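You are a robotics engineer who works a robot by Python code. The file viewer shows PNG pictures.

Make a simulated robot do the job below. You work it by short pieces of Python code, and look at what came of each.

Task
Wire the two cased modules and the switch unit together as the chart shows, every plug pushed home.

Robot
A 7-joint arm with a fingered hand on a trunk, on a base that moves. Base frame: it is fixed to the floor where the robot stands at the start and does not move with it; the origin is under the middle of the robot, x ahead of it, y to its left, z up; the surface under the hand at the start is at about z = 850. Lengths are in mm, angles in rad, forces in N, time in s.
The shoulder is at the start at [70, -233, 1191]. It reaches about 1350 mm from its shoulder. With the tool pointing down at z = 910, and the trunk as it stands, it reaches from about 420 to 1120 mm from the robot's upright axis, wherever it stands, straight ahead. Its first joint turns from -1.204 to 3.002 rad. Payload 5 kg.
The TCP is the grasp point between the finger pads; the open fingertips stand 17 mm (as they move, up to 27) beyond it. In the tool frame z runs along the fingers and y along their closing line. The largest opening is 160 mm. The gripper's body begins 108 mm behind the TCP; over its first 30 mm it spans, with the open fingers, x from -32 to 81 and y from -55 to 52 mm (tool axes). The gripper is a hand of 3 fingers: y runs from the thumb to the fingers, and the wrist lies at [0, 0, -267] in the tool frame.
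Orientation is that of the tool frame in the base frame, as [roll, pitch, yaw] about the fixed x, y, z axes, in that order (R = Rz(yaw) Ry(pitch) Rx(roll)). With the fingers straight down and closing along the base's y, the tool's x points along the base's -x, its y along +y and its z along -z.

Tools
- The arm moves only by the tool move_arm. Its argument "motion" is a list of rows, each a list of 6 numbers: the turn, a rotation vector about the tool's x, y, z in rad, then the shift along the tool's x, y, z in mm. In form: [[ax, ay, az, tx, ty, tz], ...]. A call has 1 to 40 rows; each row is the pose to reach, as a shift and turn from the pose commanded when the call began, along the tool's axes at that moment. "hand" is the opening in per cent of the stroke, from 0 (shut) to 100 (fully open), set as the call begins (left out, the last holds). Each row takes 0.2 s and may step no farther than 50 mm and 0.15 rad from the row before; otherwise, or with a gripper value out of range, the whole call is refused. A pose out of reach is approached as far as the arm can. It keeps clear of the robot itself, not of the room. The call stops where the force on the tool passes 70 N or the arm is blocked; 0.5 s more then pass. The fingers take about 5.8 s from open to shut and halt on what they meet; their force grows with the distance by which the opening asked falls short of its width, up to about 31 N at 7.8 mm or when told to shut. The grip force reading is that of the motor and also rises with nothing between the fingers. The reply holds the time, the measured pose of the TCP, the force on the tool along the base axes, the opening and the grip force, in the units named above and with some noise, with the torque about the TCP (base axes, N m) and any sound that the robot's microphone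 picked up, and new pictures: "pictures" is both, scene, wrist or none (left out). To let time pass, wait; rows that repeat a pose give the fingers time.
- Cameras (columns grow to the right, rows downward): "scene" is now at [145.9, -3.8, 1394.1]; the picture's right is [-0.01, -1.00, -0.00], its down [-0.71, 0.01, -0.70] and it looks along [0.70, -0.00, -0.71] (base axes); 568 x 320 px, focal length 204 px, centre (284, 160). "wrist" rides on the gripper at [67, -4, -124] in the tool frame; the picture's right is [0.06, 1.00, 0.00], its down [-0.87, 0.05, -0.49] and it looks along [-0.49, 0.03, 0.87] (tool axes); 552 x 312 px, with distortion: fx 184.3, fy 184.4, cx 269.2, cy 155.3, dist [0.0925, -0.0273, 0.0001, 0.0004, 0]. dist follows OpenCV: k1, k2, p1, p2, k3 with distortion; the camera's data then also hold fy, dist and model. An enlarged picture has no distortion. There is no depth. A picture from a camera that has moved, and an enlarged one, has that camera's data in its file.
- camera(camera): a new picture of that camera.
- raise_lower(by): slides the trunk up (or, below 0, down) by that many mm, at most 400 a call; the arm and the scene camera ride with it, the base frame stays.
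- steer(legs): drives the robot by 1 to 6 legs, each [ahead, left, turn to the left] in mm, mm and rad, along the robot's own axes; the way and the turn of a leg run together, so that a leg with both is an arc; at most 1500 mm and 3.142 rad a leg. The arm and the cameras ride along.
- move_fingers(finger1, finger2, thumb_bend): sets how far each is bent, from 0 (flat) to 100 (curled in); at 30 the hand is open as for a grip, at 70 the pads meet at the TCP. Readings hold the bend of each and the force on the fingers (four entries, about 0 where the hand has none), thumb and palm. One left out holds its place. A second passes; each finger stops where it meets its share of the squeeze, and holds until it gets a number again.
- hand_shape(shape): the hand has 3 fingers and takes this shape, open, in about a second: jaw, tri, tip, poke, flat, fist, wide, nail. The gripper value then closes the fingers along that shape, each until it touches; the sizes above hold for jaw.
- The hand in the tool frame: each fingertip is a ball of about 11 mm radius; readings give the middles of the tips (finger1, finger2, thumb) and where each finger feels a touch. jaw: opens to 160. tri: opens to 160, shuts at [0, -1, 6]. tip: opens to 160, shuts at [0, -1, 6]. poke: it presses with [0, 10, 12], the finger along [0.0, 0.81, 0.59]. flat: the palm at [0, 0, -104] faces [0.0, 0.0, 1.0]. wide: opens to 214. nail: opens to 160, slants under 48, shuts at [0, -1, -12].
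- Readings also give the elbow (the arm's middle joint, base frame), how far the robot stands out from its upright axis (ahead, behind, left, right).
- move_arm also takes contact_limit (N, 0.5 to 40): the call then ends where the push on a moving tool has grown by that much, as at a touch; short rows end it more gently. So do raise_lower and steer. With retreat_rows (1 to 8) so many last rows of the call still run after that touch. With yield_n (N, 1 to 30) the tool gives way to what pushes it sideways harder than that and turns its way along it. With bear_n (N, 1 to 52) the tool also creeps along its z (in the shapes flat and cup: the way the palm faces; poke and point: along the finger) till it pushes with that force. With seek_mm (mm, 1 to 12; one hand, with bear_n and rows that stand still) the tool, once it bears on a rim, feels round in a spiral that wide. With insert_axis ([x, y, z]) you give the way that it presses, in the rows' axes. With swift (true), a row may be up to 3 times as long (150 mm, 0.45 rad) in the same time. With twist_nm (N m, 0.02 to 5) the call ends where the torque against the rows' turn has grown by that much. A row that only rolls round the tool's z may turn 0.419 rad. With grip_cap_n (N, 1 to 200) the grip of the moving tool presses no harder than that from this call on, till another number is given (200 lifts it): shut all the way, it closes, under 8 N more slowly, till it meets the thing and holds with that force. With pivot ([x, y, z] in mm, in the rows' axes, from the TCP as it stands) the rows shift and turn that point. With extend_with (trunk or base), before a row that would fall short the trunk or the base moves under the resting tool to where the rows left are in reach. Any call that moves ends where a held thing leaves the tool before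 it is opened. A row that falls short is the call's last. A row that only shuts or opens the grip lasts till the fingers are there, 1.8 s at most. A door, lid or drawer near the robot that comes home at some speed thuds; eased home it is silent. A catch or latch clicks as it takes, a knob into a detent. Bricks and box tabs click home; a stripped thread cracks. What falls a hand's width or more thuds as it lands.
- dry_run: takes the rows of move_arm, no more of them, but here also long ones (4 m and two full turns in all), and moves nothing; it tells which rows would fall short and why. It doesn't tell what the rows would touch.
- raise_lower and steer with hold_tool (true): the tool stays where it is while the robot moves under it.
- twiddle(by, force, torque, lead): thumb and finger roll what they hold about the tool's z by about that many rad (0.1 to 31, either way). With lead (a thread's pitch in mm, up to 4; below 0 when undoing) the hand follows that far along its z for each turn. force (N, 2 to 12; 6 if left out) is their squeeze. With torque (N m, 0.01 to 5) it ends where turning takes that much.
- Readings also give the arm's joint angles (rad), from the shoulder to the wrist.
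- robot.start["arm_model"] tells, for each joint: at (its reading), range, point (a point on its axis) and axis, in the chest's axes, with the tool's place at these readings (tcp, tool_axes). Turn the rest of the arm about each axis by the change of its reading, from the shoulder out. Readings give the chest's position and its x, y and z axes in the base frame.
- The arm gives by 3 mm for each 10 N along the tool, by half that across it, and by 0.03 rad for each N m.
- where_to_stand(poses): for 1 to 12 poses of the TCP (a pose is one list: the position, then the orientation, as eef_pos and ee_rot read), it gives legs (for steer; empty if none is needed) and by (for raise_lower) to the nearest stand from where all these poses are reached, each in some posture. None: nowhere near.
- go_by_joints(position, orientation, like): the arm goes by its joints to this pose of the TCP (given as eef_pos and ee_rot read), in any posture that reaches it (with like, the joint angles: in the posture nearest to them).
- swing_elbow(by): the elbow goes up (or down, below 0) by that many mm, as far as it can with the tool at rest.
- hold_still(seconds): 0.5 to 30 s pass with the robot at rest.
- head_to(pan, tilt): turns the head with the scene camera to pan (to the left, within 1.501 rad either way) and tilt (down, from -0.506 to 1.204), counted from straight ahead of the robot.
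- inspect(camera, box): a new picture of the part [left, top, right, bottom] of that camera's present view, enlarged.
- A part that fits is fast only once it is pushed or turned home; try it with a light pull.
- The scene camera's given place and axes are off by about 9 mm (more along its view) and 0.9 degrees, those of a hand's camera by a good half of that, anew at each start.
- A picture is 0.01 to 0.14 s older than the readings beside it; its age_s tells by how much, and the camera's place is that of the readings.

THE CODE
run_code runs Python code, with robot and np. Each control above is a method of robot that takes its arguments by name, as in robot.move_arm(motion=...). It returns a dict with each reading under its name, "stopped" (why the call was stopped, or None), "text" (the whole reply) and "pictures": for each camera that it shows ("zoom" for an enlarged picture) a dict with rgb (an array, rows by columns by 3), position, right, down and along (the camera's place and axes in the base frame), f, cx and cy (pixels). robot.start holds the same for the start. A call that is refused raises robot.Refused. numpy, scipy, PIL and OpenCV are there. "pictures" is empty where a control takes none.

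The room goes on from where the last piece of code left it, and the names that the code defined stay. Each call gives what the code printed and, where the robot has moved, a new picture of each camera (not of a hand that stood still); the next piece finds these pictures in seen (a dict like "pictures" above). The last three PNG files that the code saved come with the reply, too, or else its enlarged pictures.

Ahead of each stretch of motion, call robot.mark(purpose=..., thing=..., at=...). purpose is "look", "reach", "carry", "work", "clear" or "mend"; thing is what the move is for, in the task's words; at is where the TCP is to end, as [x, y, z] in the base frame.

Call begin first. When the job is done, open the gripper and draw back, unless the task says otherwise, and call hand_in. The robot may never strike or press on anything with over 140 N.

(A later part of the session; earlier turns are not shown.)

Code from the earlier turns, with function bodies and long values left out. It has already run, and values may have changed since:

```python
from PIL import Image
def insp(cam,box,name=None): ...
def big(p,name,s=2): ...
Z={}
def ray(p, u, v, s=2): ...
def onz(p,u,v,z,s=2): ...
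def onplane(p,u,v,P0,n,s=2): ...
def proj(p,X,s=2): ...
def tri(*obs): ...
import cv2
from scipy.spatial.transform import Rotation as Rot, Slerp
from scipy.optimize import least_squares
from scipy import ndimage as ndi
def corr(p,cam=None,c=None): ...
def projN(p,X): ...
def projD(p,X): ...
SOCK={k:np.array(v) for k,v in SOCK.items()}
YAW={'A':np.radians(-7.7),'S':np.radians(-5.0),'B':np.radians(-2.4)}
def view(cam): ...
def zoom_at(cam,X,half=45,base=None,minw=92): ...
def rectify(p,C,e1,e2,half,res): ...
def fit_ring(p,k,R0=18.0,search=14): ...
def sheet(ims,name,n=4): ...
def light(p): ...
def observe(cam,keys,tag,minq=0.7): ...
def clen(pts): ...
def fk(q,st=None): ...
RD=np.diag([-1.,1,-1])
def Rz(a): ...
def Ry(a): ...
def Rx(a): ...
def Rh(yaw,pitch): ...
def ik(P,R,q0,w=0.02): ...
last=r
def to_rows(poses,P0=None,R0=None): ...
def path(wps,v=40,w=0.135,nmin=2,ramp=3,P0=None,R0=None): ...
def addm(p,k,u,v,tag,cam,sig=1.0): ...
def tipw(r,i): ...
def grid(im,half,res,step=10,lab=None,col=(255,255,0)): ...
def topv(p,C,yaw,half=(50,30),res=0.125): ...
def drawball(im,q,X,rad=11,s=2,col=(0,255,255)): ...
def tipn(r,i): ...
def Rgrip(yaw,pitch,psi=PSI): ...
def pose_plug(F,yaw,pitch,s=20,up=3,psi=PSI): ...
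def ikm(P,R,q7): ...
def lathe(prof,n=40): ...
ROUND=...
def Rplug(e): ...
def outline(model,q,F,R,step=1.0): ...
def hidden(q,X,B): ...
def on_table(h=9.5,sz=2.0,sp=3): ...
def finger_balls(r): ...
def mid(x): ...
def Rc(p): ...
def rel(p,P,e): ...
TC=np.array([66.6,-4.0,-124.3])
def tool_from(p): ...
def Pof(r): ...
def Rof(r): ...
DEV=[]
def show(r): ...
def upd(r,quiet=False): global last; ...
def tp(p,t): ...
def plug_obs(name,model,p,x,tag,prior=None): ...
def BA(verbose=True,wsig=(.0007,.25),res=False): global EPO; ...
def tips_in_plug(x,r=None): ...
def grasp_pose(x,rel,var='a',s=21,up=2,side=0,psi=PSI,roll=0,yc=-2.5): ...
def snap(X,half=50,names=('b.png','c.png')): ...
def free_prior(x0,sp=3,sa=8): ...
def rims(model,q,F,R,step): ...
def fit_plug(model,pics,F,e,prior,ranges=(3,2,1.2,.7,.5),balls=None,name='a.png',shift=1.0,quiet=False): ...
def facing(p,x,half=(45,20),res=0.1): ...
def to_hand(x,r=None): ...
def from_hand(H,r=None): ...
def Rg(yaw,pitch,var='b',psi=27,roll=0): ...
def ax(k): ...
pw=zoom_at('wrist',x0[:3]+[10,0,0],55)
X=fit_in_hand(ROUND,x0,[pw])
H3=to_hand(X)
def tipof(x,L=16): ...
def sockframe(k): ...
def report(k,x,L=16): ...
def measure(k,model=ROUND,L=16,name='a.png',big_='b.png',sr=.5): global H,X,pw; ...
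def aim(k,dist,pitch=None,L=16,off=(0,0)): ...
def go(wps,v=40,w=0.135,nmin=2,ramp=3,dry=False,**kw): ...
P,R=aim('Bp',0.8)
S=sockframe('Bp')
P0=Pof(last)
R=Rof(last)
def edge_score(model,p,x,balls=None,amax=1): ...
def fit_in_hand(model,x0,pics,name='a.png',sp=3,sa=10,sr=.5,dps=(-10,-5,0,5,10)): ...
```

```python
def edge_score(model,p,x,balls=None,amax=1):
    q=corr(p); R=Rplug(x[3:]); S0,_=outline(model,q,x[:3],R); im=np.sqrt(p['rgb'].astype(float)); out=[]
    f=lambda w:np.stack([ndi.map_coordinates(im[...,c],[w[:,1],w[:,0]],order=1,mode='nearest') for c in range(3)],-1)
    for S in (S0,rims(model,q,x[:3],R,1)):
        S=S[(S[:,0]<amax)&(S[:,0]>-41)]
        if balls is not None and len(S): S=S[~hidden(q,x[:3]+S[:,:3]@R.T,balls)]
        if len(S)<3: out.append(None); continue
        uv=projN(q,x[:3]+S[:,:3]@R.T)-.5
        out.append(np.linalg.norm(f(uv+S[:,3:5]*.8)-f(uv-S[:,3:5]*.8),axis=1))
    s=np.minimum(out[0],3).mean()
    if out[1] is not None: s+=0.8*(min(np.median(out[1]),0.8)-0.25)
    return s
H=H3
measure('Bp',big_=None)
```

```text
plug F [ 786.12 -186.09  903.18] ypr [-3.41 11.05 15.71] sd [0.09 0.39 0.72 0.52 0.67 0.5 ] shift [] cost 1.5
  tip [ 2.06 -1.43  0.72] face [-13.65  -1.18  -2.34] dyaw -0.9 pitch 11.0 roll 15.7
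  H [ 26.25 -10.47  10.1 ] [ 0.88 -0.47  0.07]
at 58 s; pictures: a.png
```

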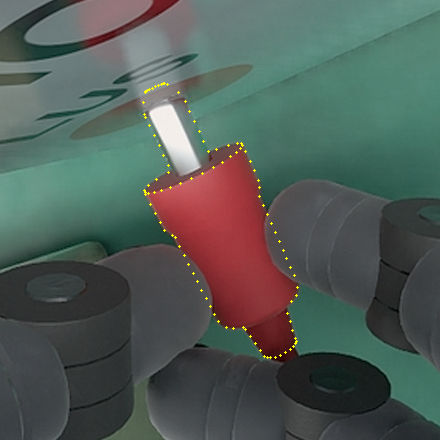

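```python
FF=0
def pinch_axis():
    T=np.array(last['fingertips'],float); u=T[FF]-T[2]; return u/np.linalg.norm(u),(T[FF]+T[2])/2
def level_pose(k,gap,dpitch=0,off=(0,0)):
    u,m=pinch_axis(); a=H[1][:,0]; s=(H[0]-m)@a; c=H[0]-a*s
    R=Rof(last); uw=R@u; lat=sockframe(k)[:,1]; sg=np.sign(uw@lat)
    R=Rot.from_rotvec(-uw*sg*np.radians(dpitch)).as_matrix()@R
    d=least_squares(lambda t:[(Rz(t[0])@uw)@ax(k)-a@u],[0.]).x[0]; R=Rz(d)@R
    return SOCK[k]+sockframe(k)@np.array([-(gap+s),off[0],off[1]])-R@c,R
W=[level_pose('Bp',11.5),level_pose('Bp',7.5)]
print(W[0][0]-Pof(last))
r=go(W,v=2,ramp=1,contact_limit=8)
measure('Bp')
```

```text
[1.9  1.4  6.35]
t 59.9 P [ 762.59 -180.8   911.48] ypr [144.69   6.01 -20.84] F [-7.1, -0.4, -0.2] T [0.04, 0.07, -0.05] stop None
   gf 11.4 bend [67.0, 78.0, 66.0] ff [8.6, 0.0, 0.0, 0.0, 13.6, 0.0] tips [[15.8, 14.7, 6.8], [-14.8, -6.3, -7.9], [-0.3, -15.8, 2.2]]
   q [1.848, 1.021, -2.114, 1.883, -0.864, -0.017, -1.712] chest z 1320.1 {'touch': [[11.6, 8.7, 7.3], None, [-3.0, -10.2, 4.3]], "joints allow a turn about the tool's z of": [4.712, -1.396]}
   miss cam [ 0.36  1.58 -0.89] miss eef [-1.49  1.28 -2.55]
plug F [ 790.32 -184.9   904.93] ypr [-5.47  1.86 15.39] sd [0.1  0.4  0.78 0.54 0.79 0.5 ] shift [] cost 3.4
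  tip [ 6.46 -0.64 -0.07] face [-9.51  0.18 -0.59] dyaw -2.9 pitch 1.9 roll 15.4
  H [24.17 -8.6  13.04] [ 0.87 -0.44  0.23]
at 60 s; pictures: scene, wrist, b.png, a.png
```

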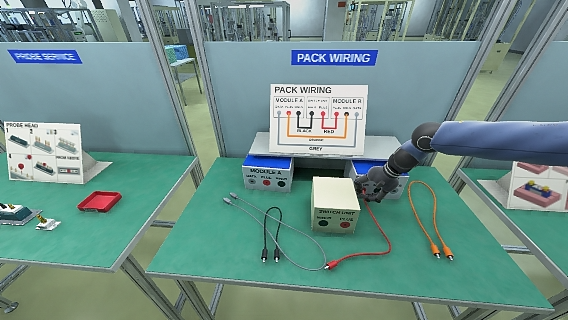

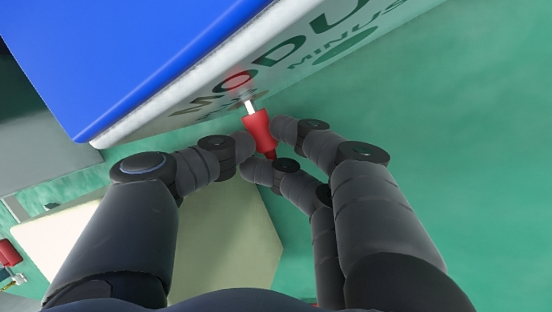

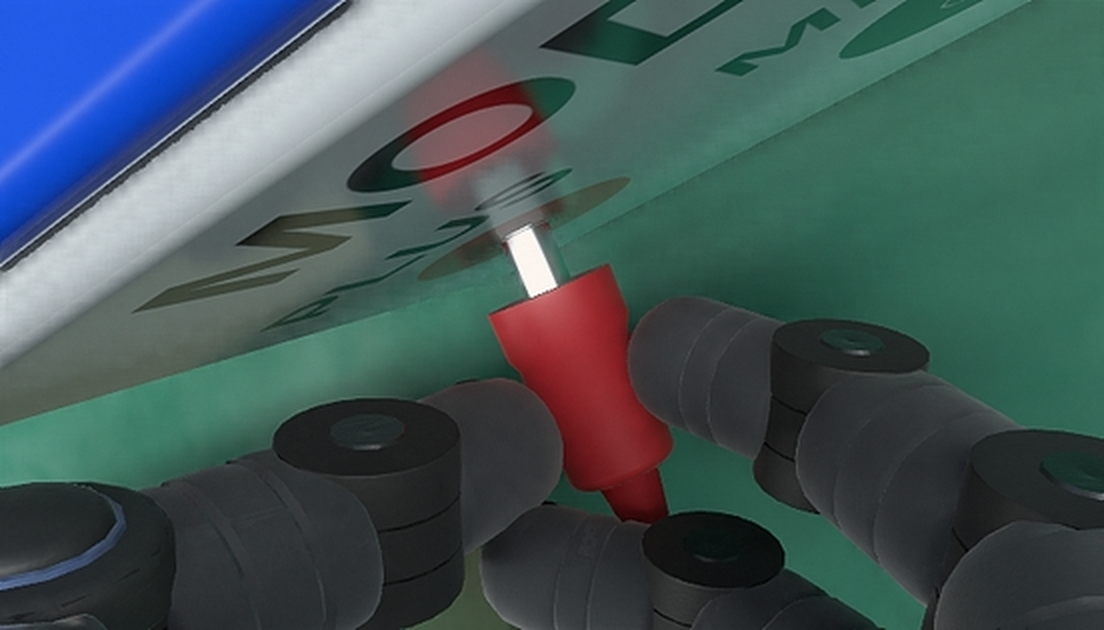

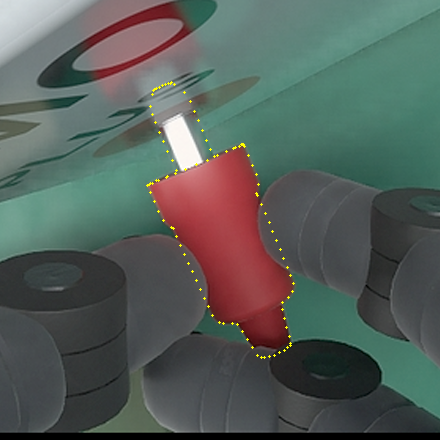

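```python
r=upd(robot.move_fingers(finger1=77,thumb_bend=69.2))
W=[level_pose('Bp',6,dpitch=3),level_pose('Bp',-1.5,dpitch=6)]
print(W[0][0]-Pof(last),W[1][0]-Pof(last))
r=go(W,v=2,ramp=1,contact_limit=10)
print(r['text'][-400:])
measure('Bp')
```

```text
t 61.1 P [ 763.24 -181.11  911.85] ypr [144.72   6.08 -20.89] F [-6.4, -1.1, 0.5] T [-0.02, 0.04, -0.02] stop None
   gf 12.6 bend [69.0, 78.0, 69.0] ff [11.9, 0.0, 0.0, 0.0, 12.6, 0.1] tips [[15.1, 13.5, 6.4], [-15.3, -5.5, -7.0], [0.6, -17.0, 5.6]]
   q [1.848, 1.023, -2.114, 1.883, -0.864, -0.017, -1.714] chest z 1320.0 {'mean force': [-7.41, -0.94, 1.93], 'touch': [[12.6, 7.9, 9.3], None, [1.1, -10.1, 6.9]]}
[ 2.36 -1.19  0.35] [ 9.56 -1.34 -0.13]
t 62.7 P [ 768.2  -182.76  915.28] ypr [144.6   10.78 -24.1 ] F [-13.4, -3.1, 4.8] T [-0.03, 0.05, -0.08] stop None
   gf 13.5 bend [69.0, 78.0, 69.0] ff [11.7, 0.0, 0.0, 0.0, 15.0, 0.1] tips [[15.1, 13.5, 6.4], [-15.3, -5.5, -7.0], [-0.2, -15.6, 4.7]]
   q [1.834, 1.056, -2.108, 1.918, -0.799, -0.108, -1.756] chest z 1319.4 {'touch': [[10.4, 7.8, 9.1], None, [-2.0, -10.0, 6.7]], "joints allow a turn about the tool's z of": [4.887, -1.222]}
   miss cam [-4.61 -0.3   3.57] miss eef [-3.16 -0.56  2.43]
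, -0.799, -0.108, -1.756]
elbow: [337.5, -534.3, 1381.0]
joints allow a turn about the tool's z of: [4.887, -1.222]
trunk travel left (down, up): [-711.0, 229.0]
robot x, y, heading: [-31.6, 172.4, -0.0]
stands out: [830.0, 280.0, 280.0, 810.0]
chest position: [-27.7, 162.5, 1319.4]
chest axes: [[1.0, -0.0023, -0.0024], [0.0023, 1.0, 0.0053], [0.0023, -0.0054, 1.0]]
head pan, tilt: [-0.002, 0.621]
plug F [ 795.26 -186.77  910.23] ypr [-5.35  6.44 15.81] sd [0.21 0.57 1.13 0.66 0.91 0.5 ] shift [] cost 2.5
  tip [11.39 -2.25  6.5 ] face [-4.48 -1.46  4.71] dyaw -2.8 pitch 6.4 roll 15.8
  H [23.   -7.44 13.76] [ 0.87 -0.43  0.25]
at 63 s; pictures: scene, wrist, b.png, a.png
```

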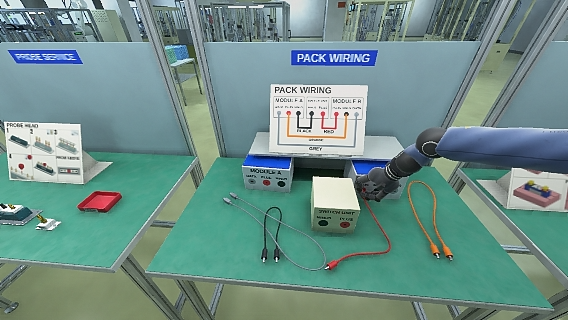

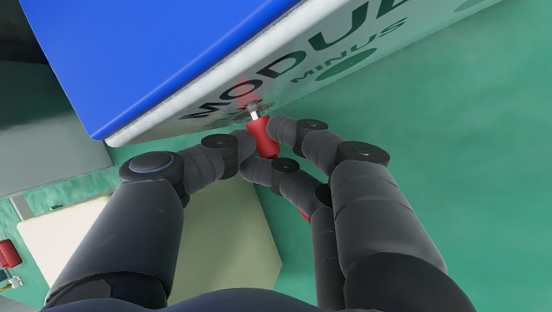

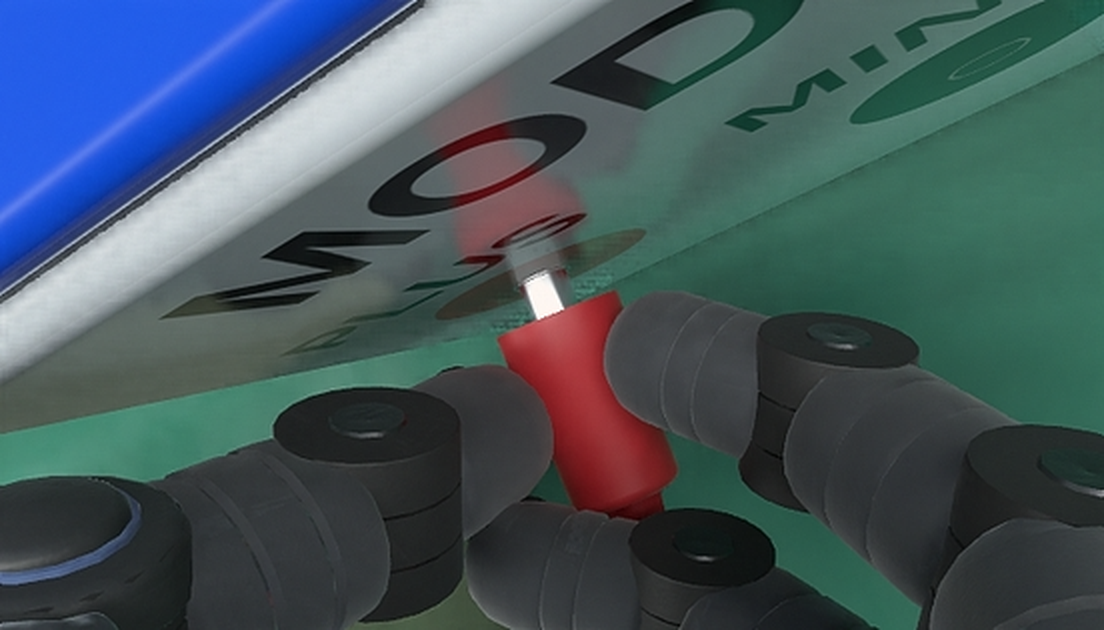

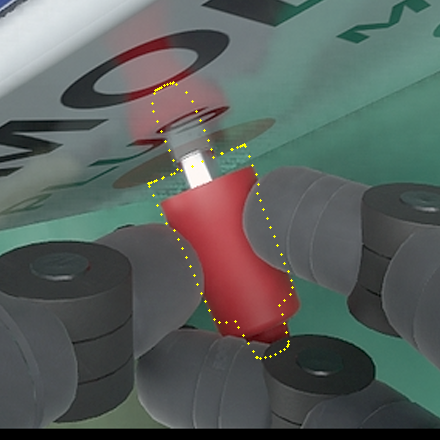

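```python
def in_socket(k,model=ROUND,L=16,gaps=np.arange(0,14,2.),cams=('wrist',),name='a.png',big_='b.png'):
    global X,pw
    y=np.degrees(YAW[k[0]]); S=sockframe(k); B=finger_balls(last)
    pics=[zoom_at(c,SOCK[k]-ax(k)*18,45) for c in cams]; pw=pics[0]
    if big_: big(pw,big_)
    def pr(v):
        a=Rplug(v[3:])[:,0]; t=((SOCK[k]-v[:3])@ax(k))/(a@ax(k)); m=S.T@(v[:3]+a*t-SOCK[k])
        return np.r_[m[1:]/0.6,(v[3]-y)/4,v[4]/4,v[5]/.5]
    best=None
    for g in gaps:
        x=fit_plug(model,pics,SOCK[k]-ax(k)*g,[y,0,0],pr,ranges=(1.5,1.2,.7,.5),balls=B,name=None,quiet=True); s=edge_score(model,pics[0],x,B)
        if best is None or s>best[0]: best=(s,x)
    X=fit_plug(model,pics,best[1][:3],best[1][3:],pr,ranges=(.5,),balls=B,name=name,quiet=True); report(k,X,L); print(tips_in_plug(X))
in_socket('Bp',name=None,big_=None)
r=go([(Pof(last)-ax('Bp')*4+[0,0,1.5],Rof(last))],v=2,ramp=1)
r=upd(robot.move_fingers(finger1=65,thumb_bend=63.5))
in_socket('Bp')
```

```text
tip [7.26 0.21 0.25] face [-8.73  0.41  0.07] dyaw -0.7 pitch 0.6 roll 0.0
[[-13.77 -16.6    1.51]
 [-35.75  11.33  15.7 ]
 [-14.74  14.64  11.86]]
t 63.5 P [ 768.14 -184.29  915.53] ypr [144.48  10.99 -24.12] F [-4.7, -3.4, 4.1] T [-0.03, 0.04, -0.07] stop None
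   gf 12.8 bend [69.0, 78.0, 69.0] ff [11.4, 0.0, 0.0, 0.0, 13.2, 0.0] tips [[15.3, 13.3, 6.5], [-15.3, -5.5, -7.0], [-0.2, -15.6, 4.7]]
   q [1.834, 1.059, -2.107, 1.925, -0.799, -0.113, -1.756] chest z 1320.1 {'touch': [[10.9, 7.5, 9.2], None, [-2.5, -9.8, 7.0]], "joints allow a turn about the tool's z of": [4.887, -1.222]}
   miss cam [ 3.94 -1.71 -1.25] miss eef [ 3.5  -0.18 -1.4 ]
t 64.4 P [ 768.92 -183.6   913.04] ypr [144.59  10.94 -24.21] F [-0.1, 0.1, -0.3] T [-0.02, -0.01, 0.05] stop None
   gf 0.1 bend [65.0, 79.0, 63.0] ff [0.1, 0.1, 0.0, 0.0, 0.1, 0.0] tips [[15.3, 21.8, 6.0], [-14.8, -7.9, -8.2], [-0.2, -27.4, 4.8]]
   q [1.833, 1.059, -2.108, 1.925, -0.796, -0.113, -1.758] chest z 1318.8 {'mean force': [-1.11, -1.35, 0.83]}
  tip [ 7.8  -1.13 -0.83] face [-8.18 -1.54 -0.29] dyaw 1.5 pitch -1.9 roll -0.0
[[-17.75 -21.73  -4.04]
 [-34.7   15.2   14.35]
 [ -9.19  25.77  14.19]]
at 64 s; pictures: scene, wrist, b.png, a.png
```

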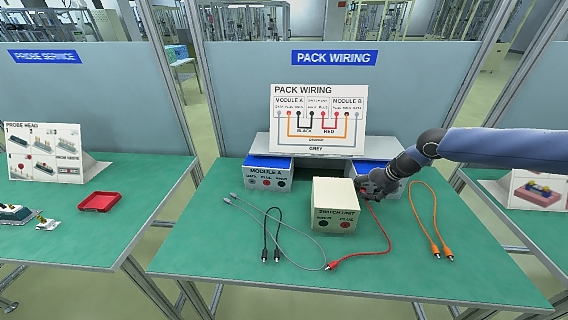

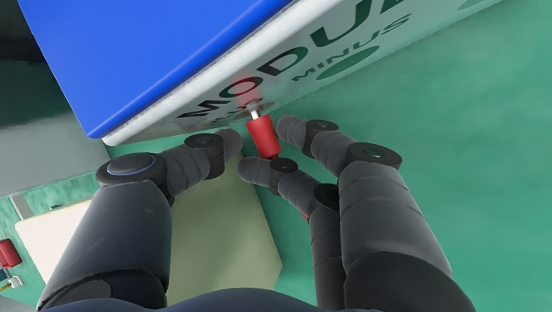

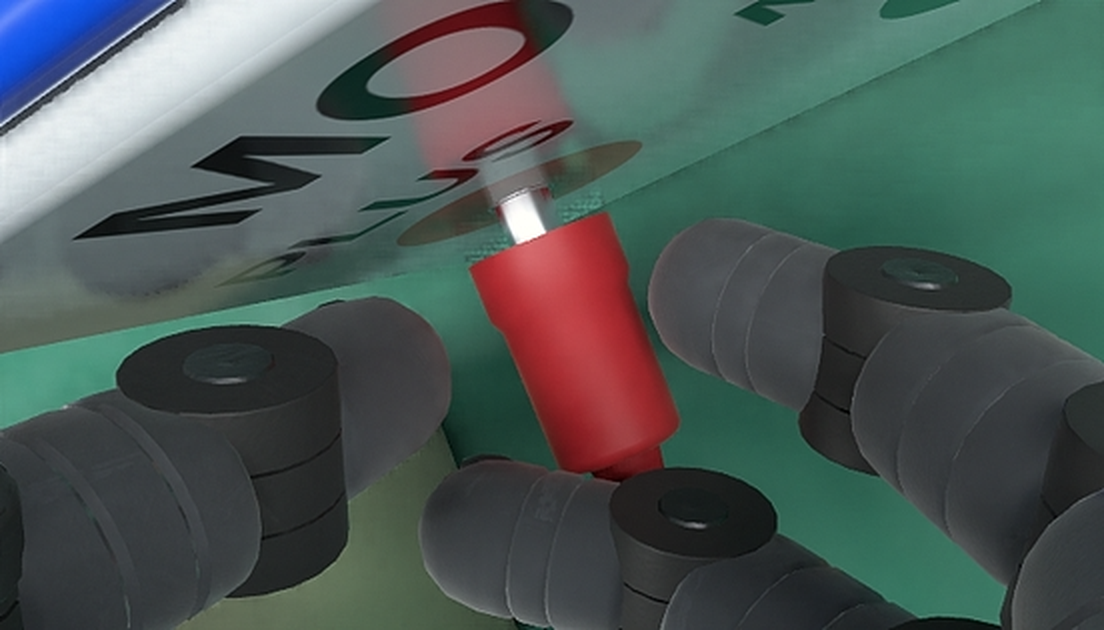

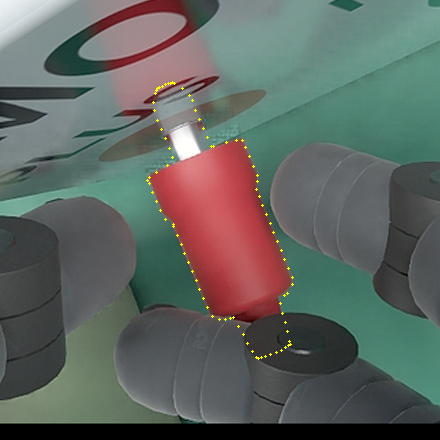

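```python
VAR='b'
def push_pose(k,gap,s=41,pitch=3,roll=0,up=0.5,psi=27.8,yc=-4.75):
    S=sockframe(k)@Rx(roll); R=S@Ry(-pitch)@Rz(psi if VAR=='a' else 180-psi)@RD
    return SOCK[k]+S@np.array([-(gap+s),0,up])-R@np.array([-7.5 if VAR=='a' else 7.5,yc,5.3]),R
P,R=push_pose('Bp',8.3,s=42,roll=15)
robot.mark(purpose='work',thing='red plug home in module B PLUS',at=[float(v) for v in P+ax('Bp')*10])
r=go([(P,R)],v=8,w=0.08,ramp=2)
print(tips_in_plug(X))
```

```text
t 65.9 P [ 740.18 -182.76  910.13] ypr [149.58  -4.37 -14.8 ] F [-0.3, 0.2, -0.2] T [0.04, 0.03, 0.01] stop None
   gf 0.0 bend [65.0, 79.0, 63.0] ff [0.0, 0.1, 0.0, 0.0, 0.1, 0.0] tips [[15.3, 21.8, 6.0], [-14.8, -7.9, -8.2], [0.1, -26.3, 5.0]]
   q [1.859, 0.958, -2.122, 1.782, -0.993, 0.222, -1.772] chest z 1321.8 {"joints allow a turn about the tool's z of": [4.887, -1.222]}
   miss cam [-0.18  2.19 -0.36] miss eef [-4.74  0.44 -0.55]
[[-48.21 -21.09  -9.24]
 [-61.43  14.7   13.87]
 [-38.34  26.15   5.47]]
at 66 s; pictures: scene, wrist
```

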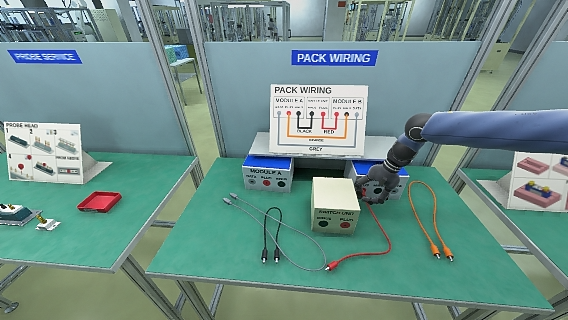

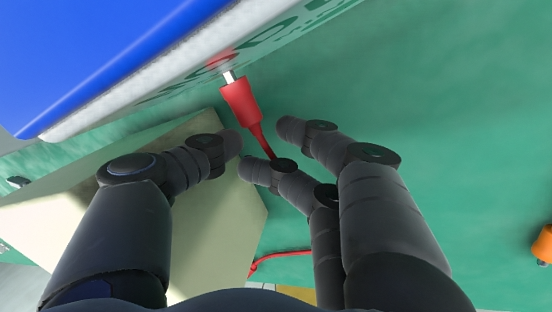

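```python
in_socket('Bp',name=None,big_=None,gaps=[6,8,10])
r=upd(robot.move_fingers(finger1=71,thumb_bend=67.5))
in_socket('Bp',gaps=[6,8,10])
```

```text
tip [ 8.57 -0.27  0.18] face [-7.43 -0.24 -0.03] dyaw -0.1 pitch 0.8 roll -0.0
[[-48.74 -23.73  -7.23]
 [-61.85  11.69  16.49]
 [-39.5   23.78   7.03]]
t 66.8 P [ 740.28 -183.08  910.01] ypr [149.55  -4.39 -14.7 ] F [-1.3, 0.0, -0.1] T [-0.02, 0.02, -0.02] stop None
   gf 0.4 bend [71.0, 79.0, 67.0] ff [0.1, 0.0, 0.0, 0.2, 0.1, 0.1] tips [[15.2, 8.6, 4.4], [-14.6, -5.6, -7.9], [-0.3, -20.0, 4.6]]
   q [1.859, 0.956, -2.124, 1.78, -0.995, 0.222, -1.772] chest z 1321.8 {'mean force': [0.25, -0.01, 0.02]}
  tip [ 8.73 -0.26  0.23] face [-7.27 -0.26  0.05] dyaw -0.0 pitch 0.6 roll -0.0
[[-42.75 -13.19  -2.69]
 [-62.8    9.54  15.27]
 [-42.87  18.28   5.54]]
at 67 s; pictures: scene, wrist, b.png, a.png
```

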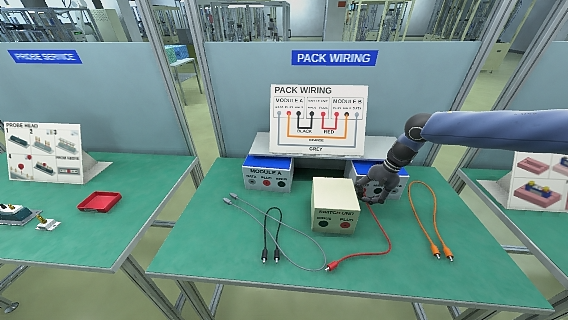

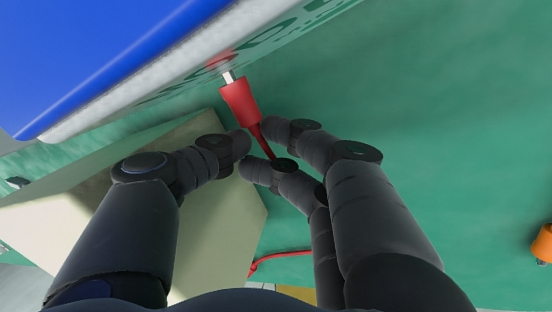

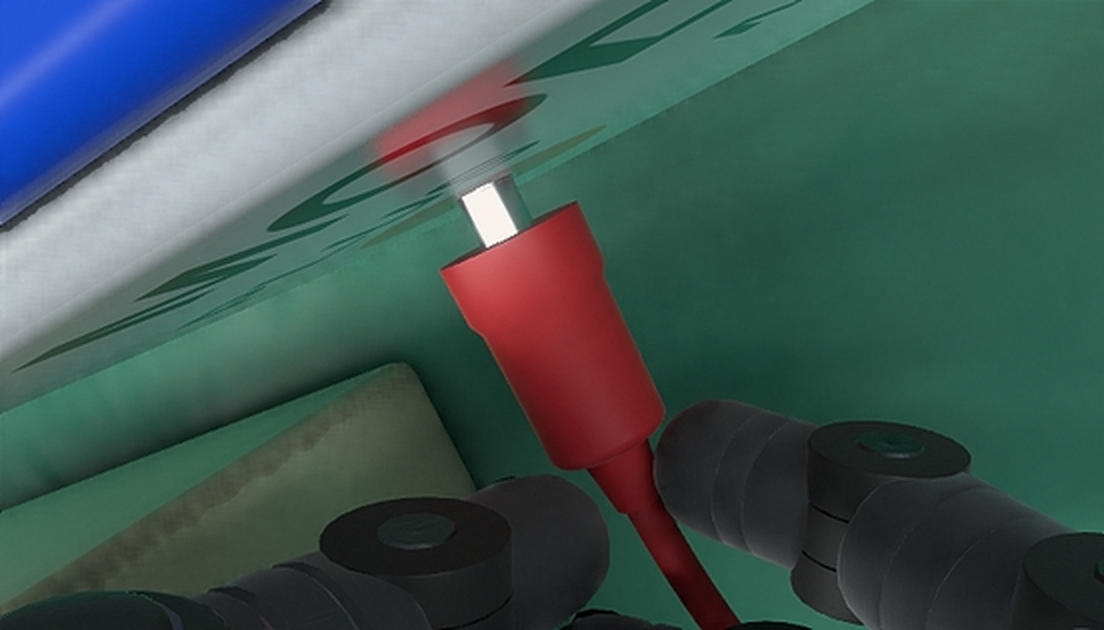

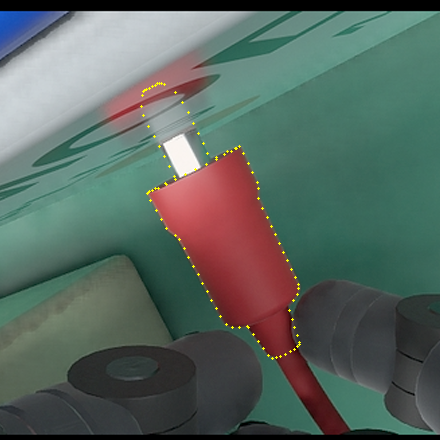

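```python
r=upd(robot.move_fingers(thumb_bend=68.8),True)
S=sockframe('Bp'); P0=Pof(last); R=Rof(last)
r=go([(P0+S@[2,-1.3,-1.2],R),(P0+S@[16,-1.3,-1.2],R)],v=2,ramp=1,contact_limit=20)
in_socket('Bp',gaps=[0,2,4,6,8])
```

```text
t 70.3 P [ 745.09 -186.47  909.56] ypr [149.75  -4.84 -14.62] F [-7.0, -1.7, 2.1] T [0.0, 0.0, -0.02] stop stopped in row 10: the force on the tool changed by as much as was asked; the commanded pose now lies on the row's line, as far along as the tool got
   gf 5.1 bend [71.0, 78.0, 68.0] ff [4.5, 0.0, 0.1, 0.0, 5.6, 0.0] tips [[14.5, 8.5, 6.1], [-14.6, -6.1, -7.2], [0.3, -18.4, 6.5]]
   q [1.85, 0.946, -2.119, 1.752, -1.002, 0.241, -1.785] chest z 1320.9 {'touch': [[19.3, 0.4, 6.8], None, [5.0, -15.1, 5.7]], "joints allow a turn about the tool's z of": [4.887, -1.222], 'stopped in row 10': "the force on the tool changed by as much as was asked; the commanded pose now lies on the row's line, as far along as the tool got"}
   miss cam [-11.04  -1.39   0.75] miss eef [-8.43 -1.    0.2 ]
  tip [ 9.02 -0.26 -0.49] face [-6.95 -1.13 -0.11] dyaw 3.1 pitch -1.4 roll -0.0
[[-39.19 -12.45  -6.02]
 [-57.81  10.95  12.49]
 [-37.66  16.96   1.59]]
at 70 s; pictures: scene, wrist, b.png, a.png
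```

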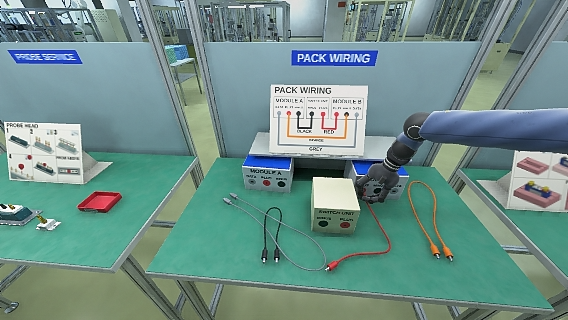

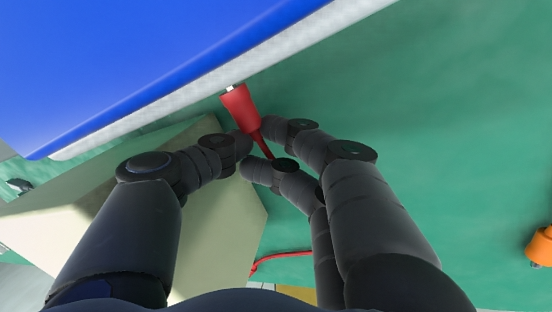

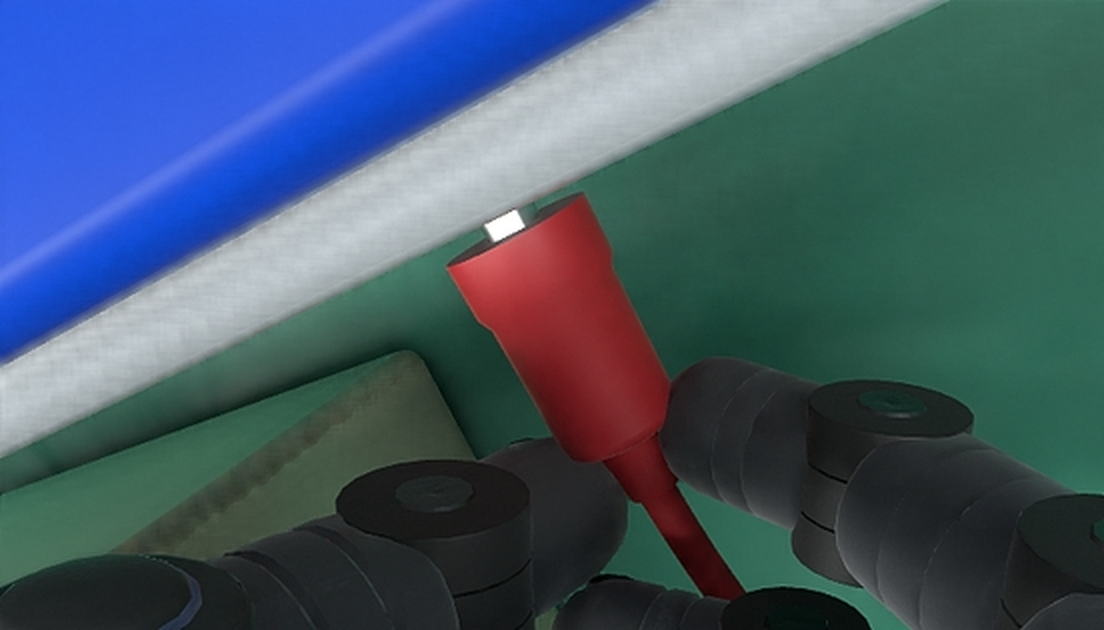

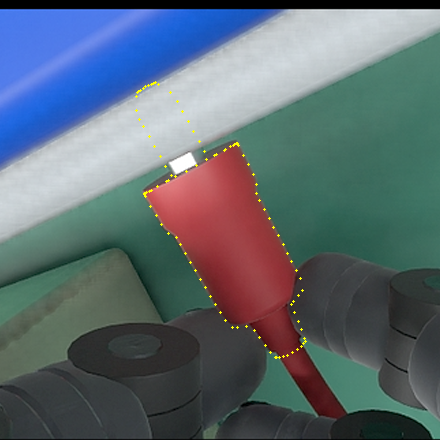

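```python
r=upd(robot.hold_still(seconds=0.6))
p=insp('scene',[345,150,440,215]); p['cam']='scene'
im=cv2.resize(p['rgb'],None,fx=2,fy=2,interpolation=cv2.INTER_CUBIC)
C={k:corr(Z[k]) for k in Z}
for q in [(147,570),(795,584),(200,228),(928,236)]:
    Xc=onplane(C['B'],*q,SOCK['Bp'],ax('Bp')); u=proj(corr(p),Xc); cv2.drawMarker(im,(int(u[0]),int(u[1])),(255,255,0),cv2.MARKER_CROSS,14)
Image.fromarray(im).save('a.png')
pz=zoom_at('wrist',SOCK['Bp']-ax('Bp')*20,32); sheet([facing(pz,np.r_[SOCK['Bp']-ax('Bp')*20,np.degrees(YAW['B']),0,0],(40,25),0.08)],'b.png')
```

```text
t 70.9 P [ 745.8  -186.17  910.38] ypr [149.6   -4.17 -14.41] F [-7.5, 0.0, 2.3] T [-0.01, 0.01, 0.0] stop None
   gf 5.9 bend [71.0, 78.0, 69.0] ff [5.5, 0.0, 0.0, 0.1, 7.1, 0.1] tips [[15.5, 7.5, 6.6], [-14.6, -6.1, -7.2], [0.3, -18.4, 6.5]]
   q [1.852, 0.948, -2.119, 1.761, -1.0, 0.225, -1.782] chest z 1320.9 {'mean force': [-7.45, -0.61, 2.11], 'touch': [[18.4, -0.2, 6.8], None, [5.5, -14.6, 5.7]]}
at 71 s; pictures: scene, wrist, a.png, b.png
```

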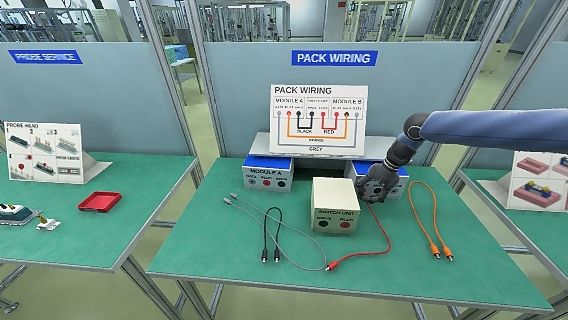

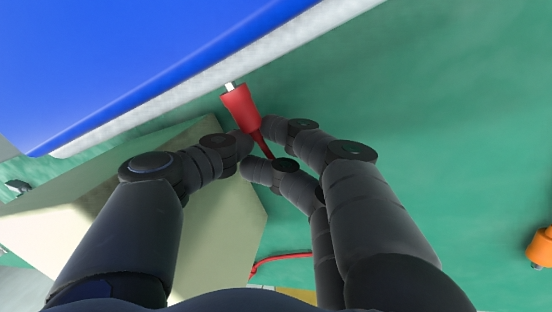

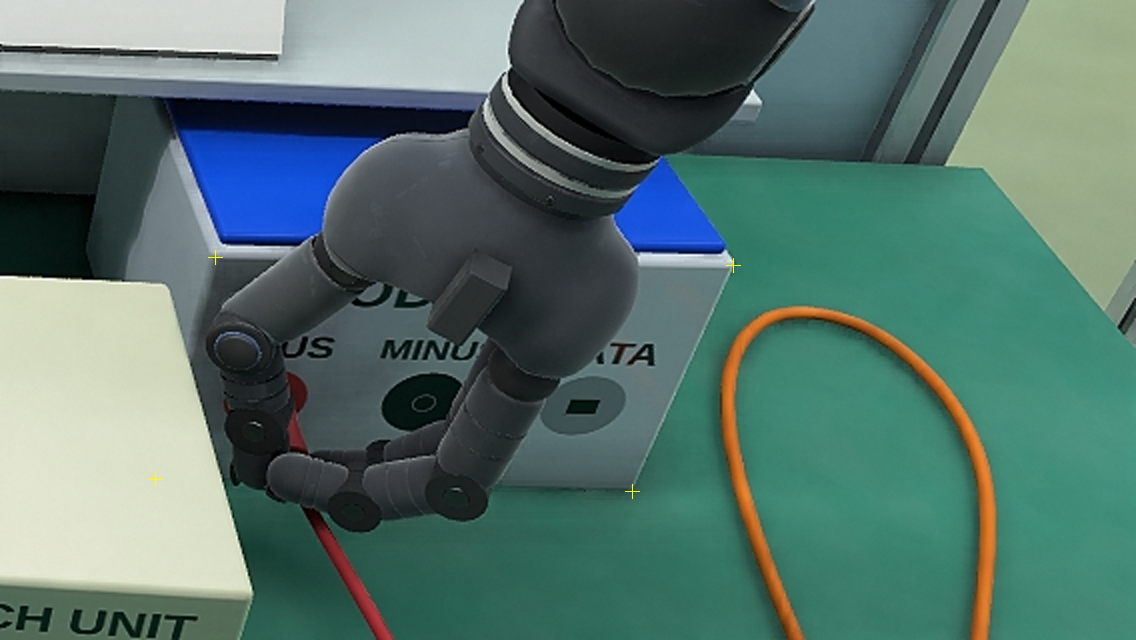

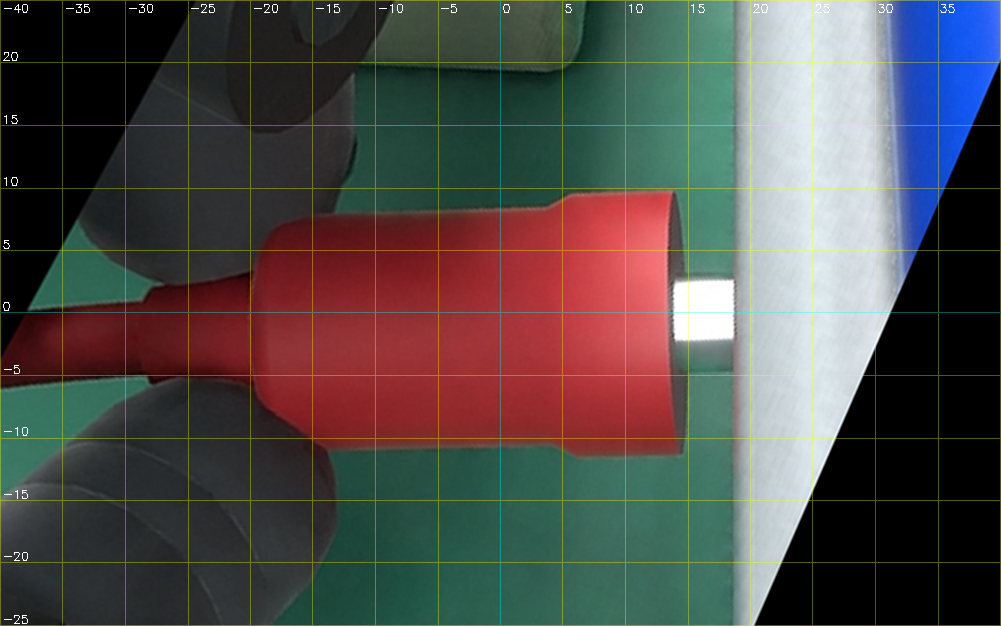

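```python
def bear(k,n=15,rows=8,motion=None,**kw):
    a=[float(v) for v in Rof(last).T@ax(k)]; P0=Pof(last)
    r=upd(robot.move_arm(motion=motion or [[0,0,0,0,0,0]]*rows,bear_n=n,insert_axis=a,**kw)); print('   moved',sockframe(k).T@(Pof(r)-P0)); return r
try:
    r=bear('Bp',15,8)
    in_socket('Bp',gaps=[0,2,4,6,8])
except robot.Refused as e: print(e)
```

```text
t 73.0 P [ 748.87 -185.27  908.21] ypr [149.83  -4.36 -14.37] F [-17.9, 2.1, 2.5] T [0.02, 0.05, 0.08] stop None
   gf 11.7 bend [70.0, 78.0, 68.0] ff [8.3, 0.0, 0.0, 0.0, 16.0, 0.1] tips [[15.1, 9.1, 6.0], [-14.6, -6.1, -7.2], [0.0, -16.8, 5.6]]
   q [1.848, 0.941, -2.117, 1.751, -1.002, 0.232, -1.789] chest z 1322.1 {'mean force': [-12.75, 1.92, 2.6], 'touch': [[17.5, 2.1, 7.1], None, [5.8, -14.1, 6.2]], "joints allow a turn about the tool's z of": [4.887, -1.222]}
   moved [ 3.03  1.04 -2.17]
  tip [11.41  0.17 -0.8 ] face [-4.55 -0.83 -0.43] dyaw 3.6 pitch -1.3 roll 0.0
[[-37.63 -12.03  -6.96]
 [-56.37  12.46  11.38]
 [-37.28  16.88   1.  ]]
at 73 s; pictures: scene, wrist, b.png, a.png
```

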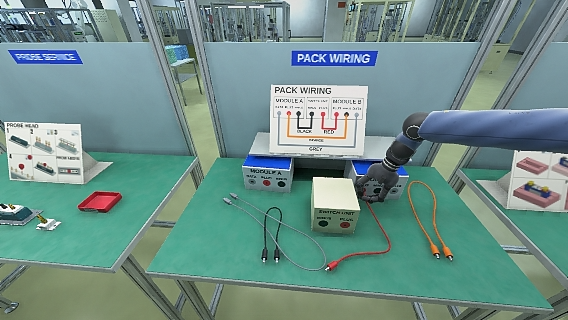

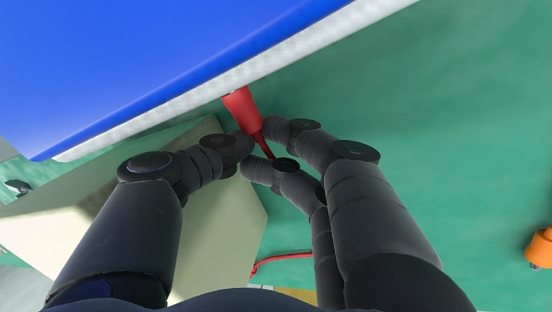

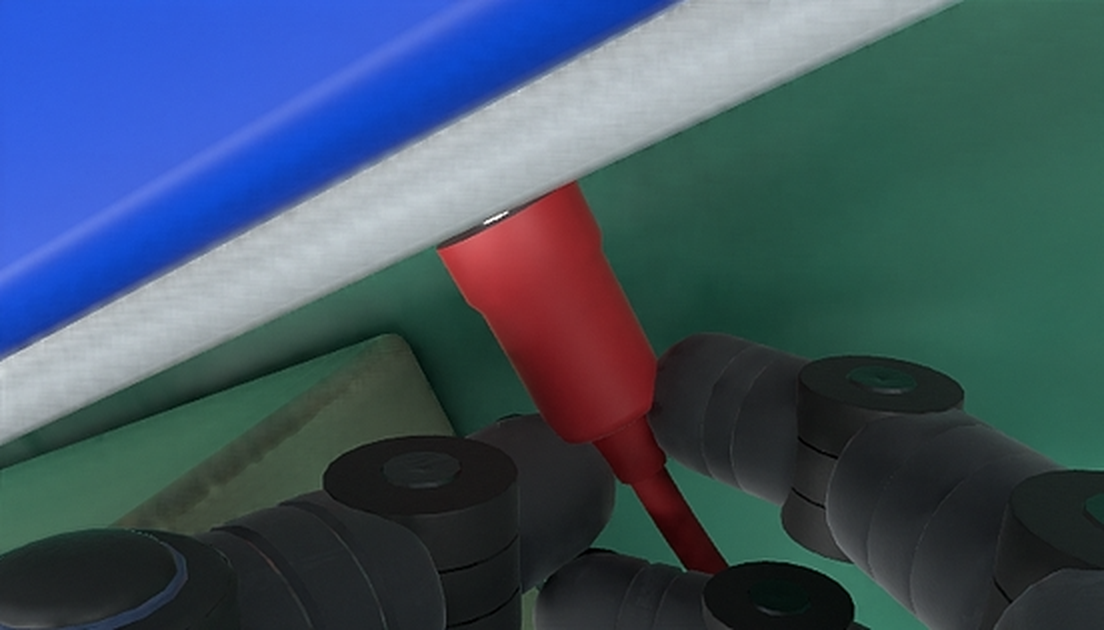

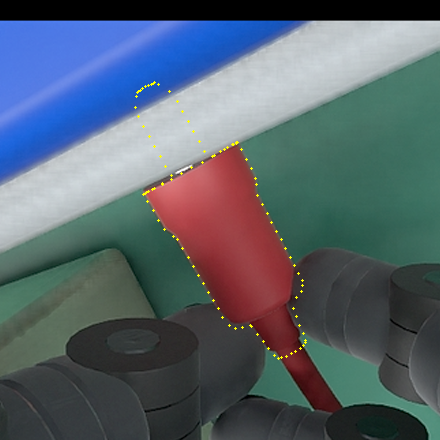

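```python
def shift_rows(k,pts): S=sockframe(k); return to_rows([(Pof(last)+S@np.array([0,a,b]),Rof(last)) for a,b in pts])
r=bear('Bp',18,motion=shift_rows('Bp',[(.3,.5),(.6,1),(.9,1.5),(1.2,2),(1.5,2.4)]+[(1.5,2.4)]*4))
in_socket('Bp',gaps=[0,2,4,6,8])
```

```text
t 75.0 P [ 751.74 -184.1   910.62] ypr [149.74  -4.3  -14.34] F [-12.3, -0.4, 0.3] T [-0.01, 0.08, 0.05] stop None
   gf 9.1 bend [70.0, 78.0, 68.0] ff [7.2, 0.0, 0.0, 0.0, 10.7, 0.1] tips [[15.1, 9.1, 6.0], [-14.6, -6.1, -7.2], [0.0, -16.8, 5.6]]
   q [1.848, 0.937, -2.115, 1.744, -1.005, 0.236, -1.785] chest z 1321.2 {'mean force': [-13.23, -0.14, 0.31], 'touch': [[17.8, 1.7, 7.4], None, [4.7, -13.7, 5.8]], "joints allow a turn about the tool's z of": [4.887, -1.222], 'heard': 'snap'}
   moved [2.81 1.29 2.41]
  tip [14.57 -0.22 -0.77] face [-1.41 -0.36  0.01] dyaw 0.5 pitch -2.8 roll 0.0
[[-37.16 -13.26  -5.92]
 [-57.65  10.25  11.83]
 [-38.55  15.64   1.94]]
at 75 s; pictures: scene, wrist, b.png, a.png
```

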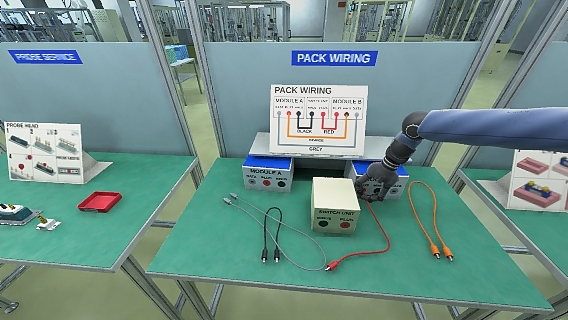

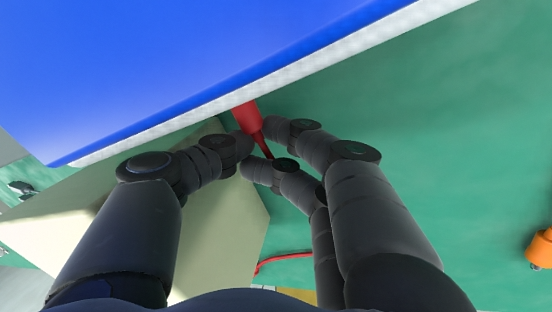

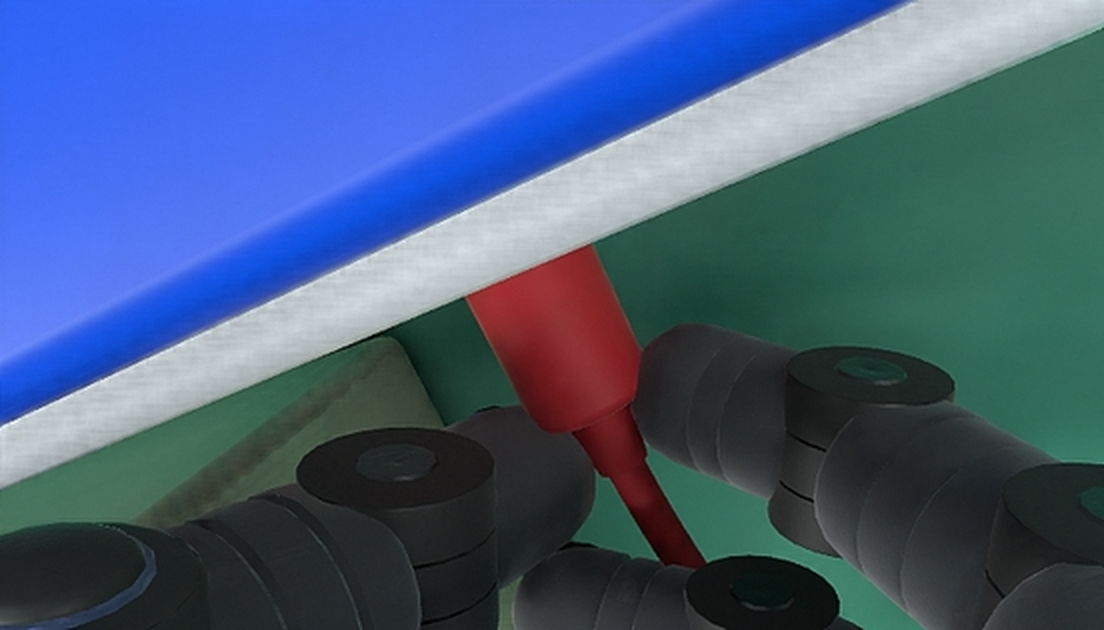

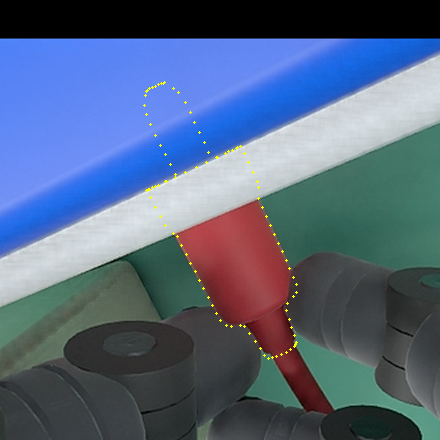

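```python
r=bear('Bp',18,4)
in_socket('Bp',gaps=[0,2],name=None,big_=None)
r=go([(Pof(last)-ax('Bp')*4.5,Rof(last))],v=2,ramp=1)
r=upd(robot.move_fingers(finger1=75))
r=go([(Pof(last)-ax('Bp')*4,Rof(last))],v=1,ramp=1,contact_limit=4)
in_socket('Bp',gaps=[0,2])
```

```text
t 76.0 P [ 752.36 -185.76  911.55] ypr [149.71  -4.45 -14.21] F [-16.3, 1.3, -0.2] T [0.03, 0.11, 0.05] stop None
   gf 10.9 bend [70.0, 78.0, 68.0] ff [8.2, 0.0, 0.0, 0.0, 13.9, 0.0] tips [[14.6, 9.8, 5.9], [-14.6, -6.1, -7.2], [0.0, -16.8, 5.6]]
   q [1.847, 0.934, -2.114, 1.74, -1.007, 0.237, -1.787] chest z 1321.8 {'mean force': [-15.43, 0.39, 0.75], 'touch': [[17.3, 2.4, 7.3], None, [5.2, -13.8, 5.5]], "joints allow a turn about the tool's z of": [4.887, -1.222]}
   moved [ 0.7  -1.63  0.94]
  tip [12.73  0.07 -0.57] face [-3.25 -0.66 -0.08] dyaw 2.6 pitch -1.8 roll -0.0
[[-36.11 -13.68  -4.25]
 [-54.53  10.91  14.01]
 [-35.47  15.6    3.71]]
t 76.9 P [ 752.34 -184.64  910.77] ypr [149.56  -4.25 -14.36] F [-7.1, -1.8, 1.1] T [-0.01, 0.02, -0.02] stop None
   gf 7.9 bend [70.0, 78.0, 68.0] ff [6.4, 0.1, 0.0, 0.1, 8.5, 0.0] tips [[15.4, 8.6, 6.1], [-14.6, -6.1, -7.2], [0.0, -16.8, 5.6]]
   q [1.848, 0.939, -2.112, 1.747, -1.005, 0.232, -1.785] chest z 1321.6 {'touch': [[17.6, 1.5, 7.0], None, [3.4, -13.9, 5.1]], "joints allow a turn about the tool's z of": [4.887, -1.222]}
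   miss cam [ 4.47  0.92 -0.79] miss eef [ 3.7 -1.  -0.7]
t 77.7 P [ 752.64 -183.95  910.82] ypr [149.56  -4.26 -14.47] F [-6.3, -0.5, -0.3] T [0.03, 0.05, -0.01] stop None
   gf 8.1 bend [71.0, 78.0, 68.0] ff [6.1, 0.1, 0.0, 0.0, 10.1, 0.0] tips [[14.8, 10.1, 5.4], [-14.6, -6.1, -7.2], [0.2, -15.4, 4.8]]
   q [1.847, 0.939, -2.112, 1.747, -1.004, 0.232, -1.784] chest z 1321.6 {'mean force': [-6.99, -1.05, 0.58], 'touch': [[18.3, 2.3, 6.3], None, [2.7, -13.1, 5.6]]}
t 79.5 P [ 747.85 -185.94  910.02] ypr [149.36  -4.44 -14.38] F [-2.3, -1.9, 0.2] T [0.01, 0.02, -0.03] stop stopped in row 5: the held thing left the tool; the commanded pose is now the measured one
   gf 4.0 bend [73.0, 78.0, 68.0] ff [4.6, 0.0, 0.0, 0.1, 3.7, 0.0] tips [[14.4, 4.7, 0.6], [-14.6, -6.1, -7.2], [0.0, -17.9, 6.3]]
   q [1.848, 0.946, -2.112, 1.756, -1.007, 0.227, -1.778] chest z 1320.8 {'touch': [[17.3, -2.0, 3.5], None, [-2.0, -11.1, 4.8]], "joints allow a turn about the tool's z of": [4.887, -1.222], 'stopped in row 5': 'the held thing left the tool; the commanded pose is now the measured one'}
   miss cam [-0.79 -2.17 -0.81] miss eef [ 1.6  -1.78 -1.2 ]
  tip [14.53 -0.4  -0.79] face [-1.44 -0.84  0.03] dyaw 1.6 pitch -2.9 roll -0.0
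[[-40.33 -11.38  -0.46]
 [-61.15   9.96  10.94]
 [-41.32  15.98   0.7 ]]
at 79 s; pictures: scene, wrist, b.png, a.png
```

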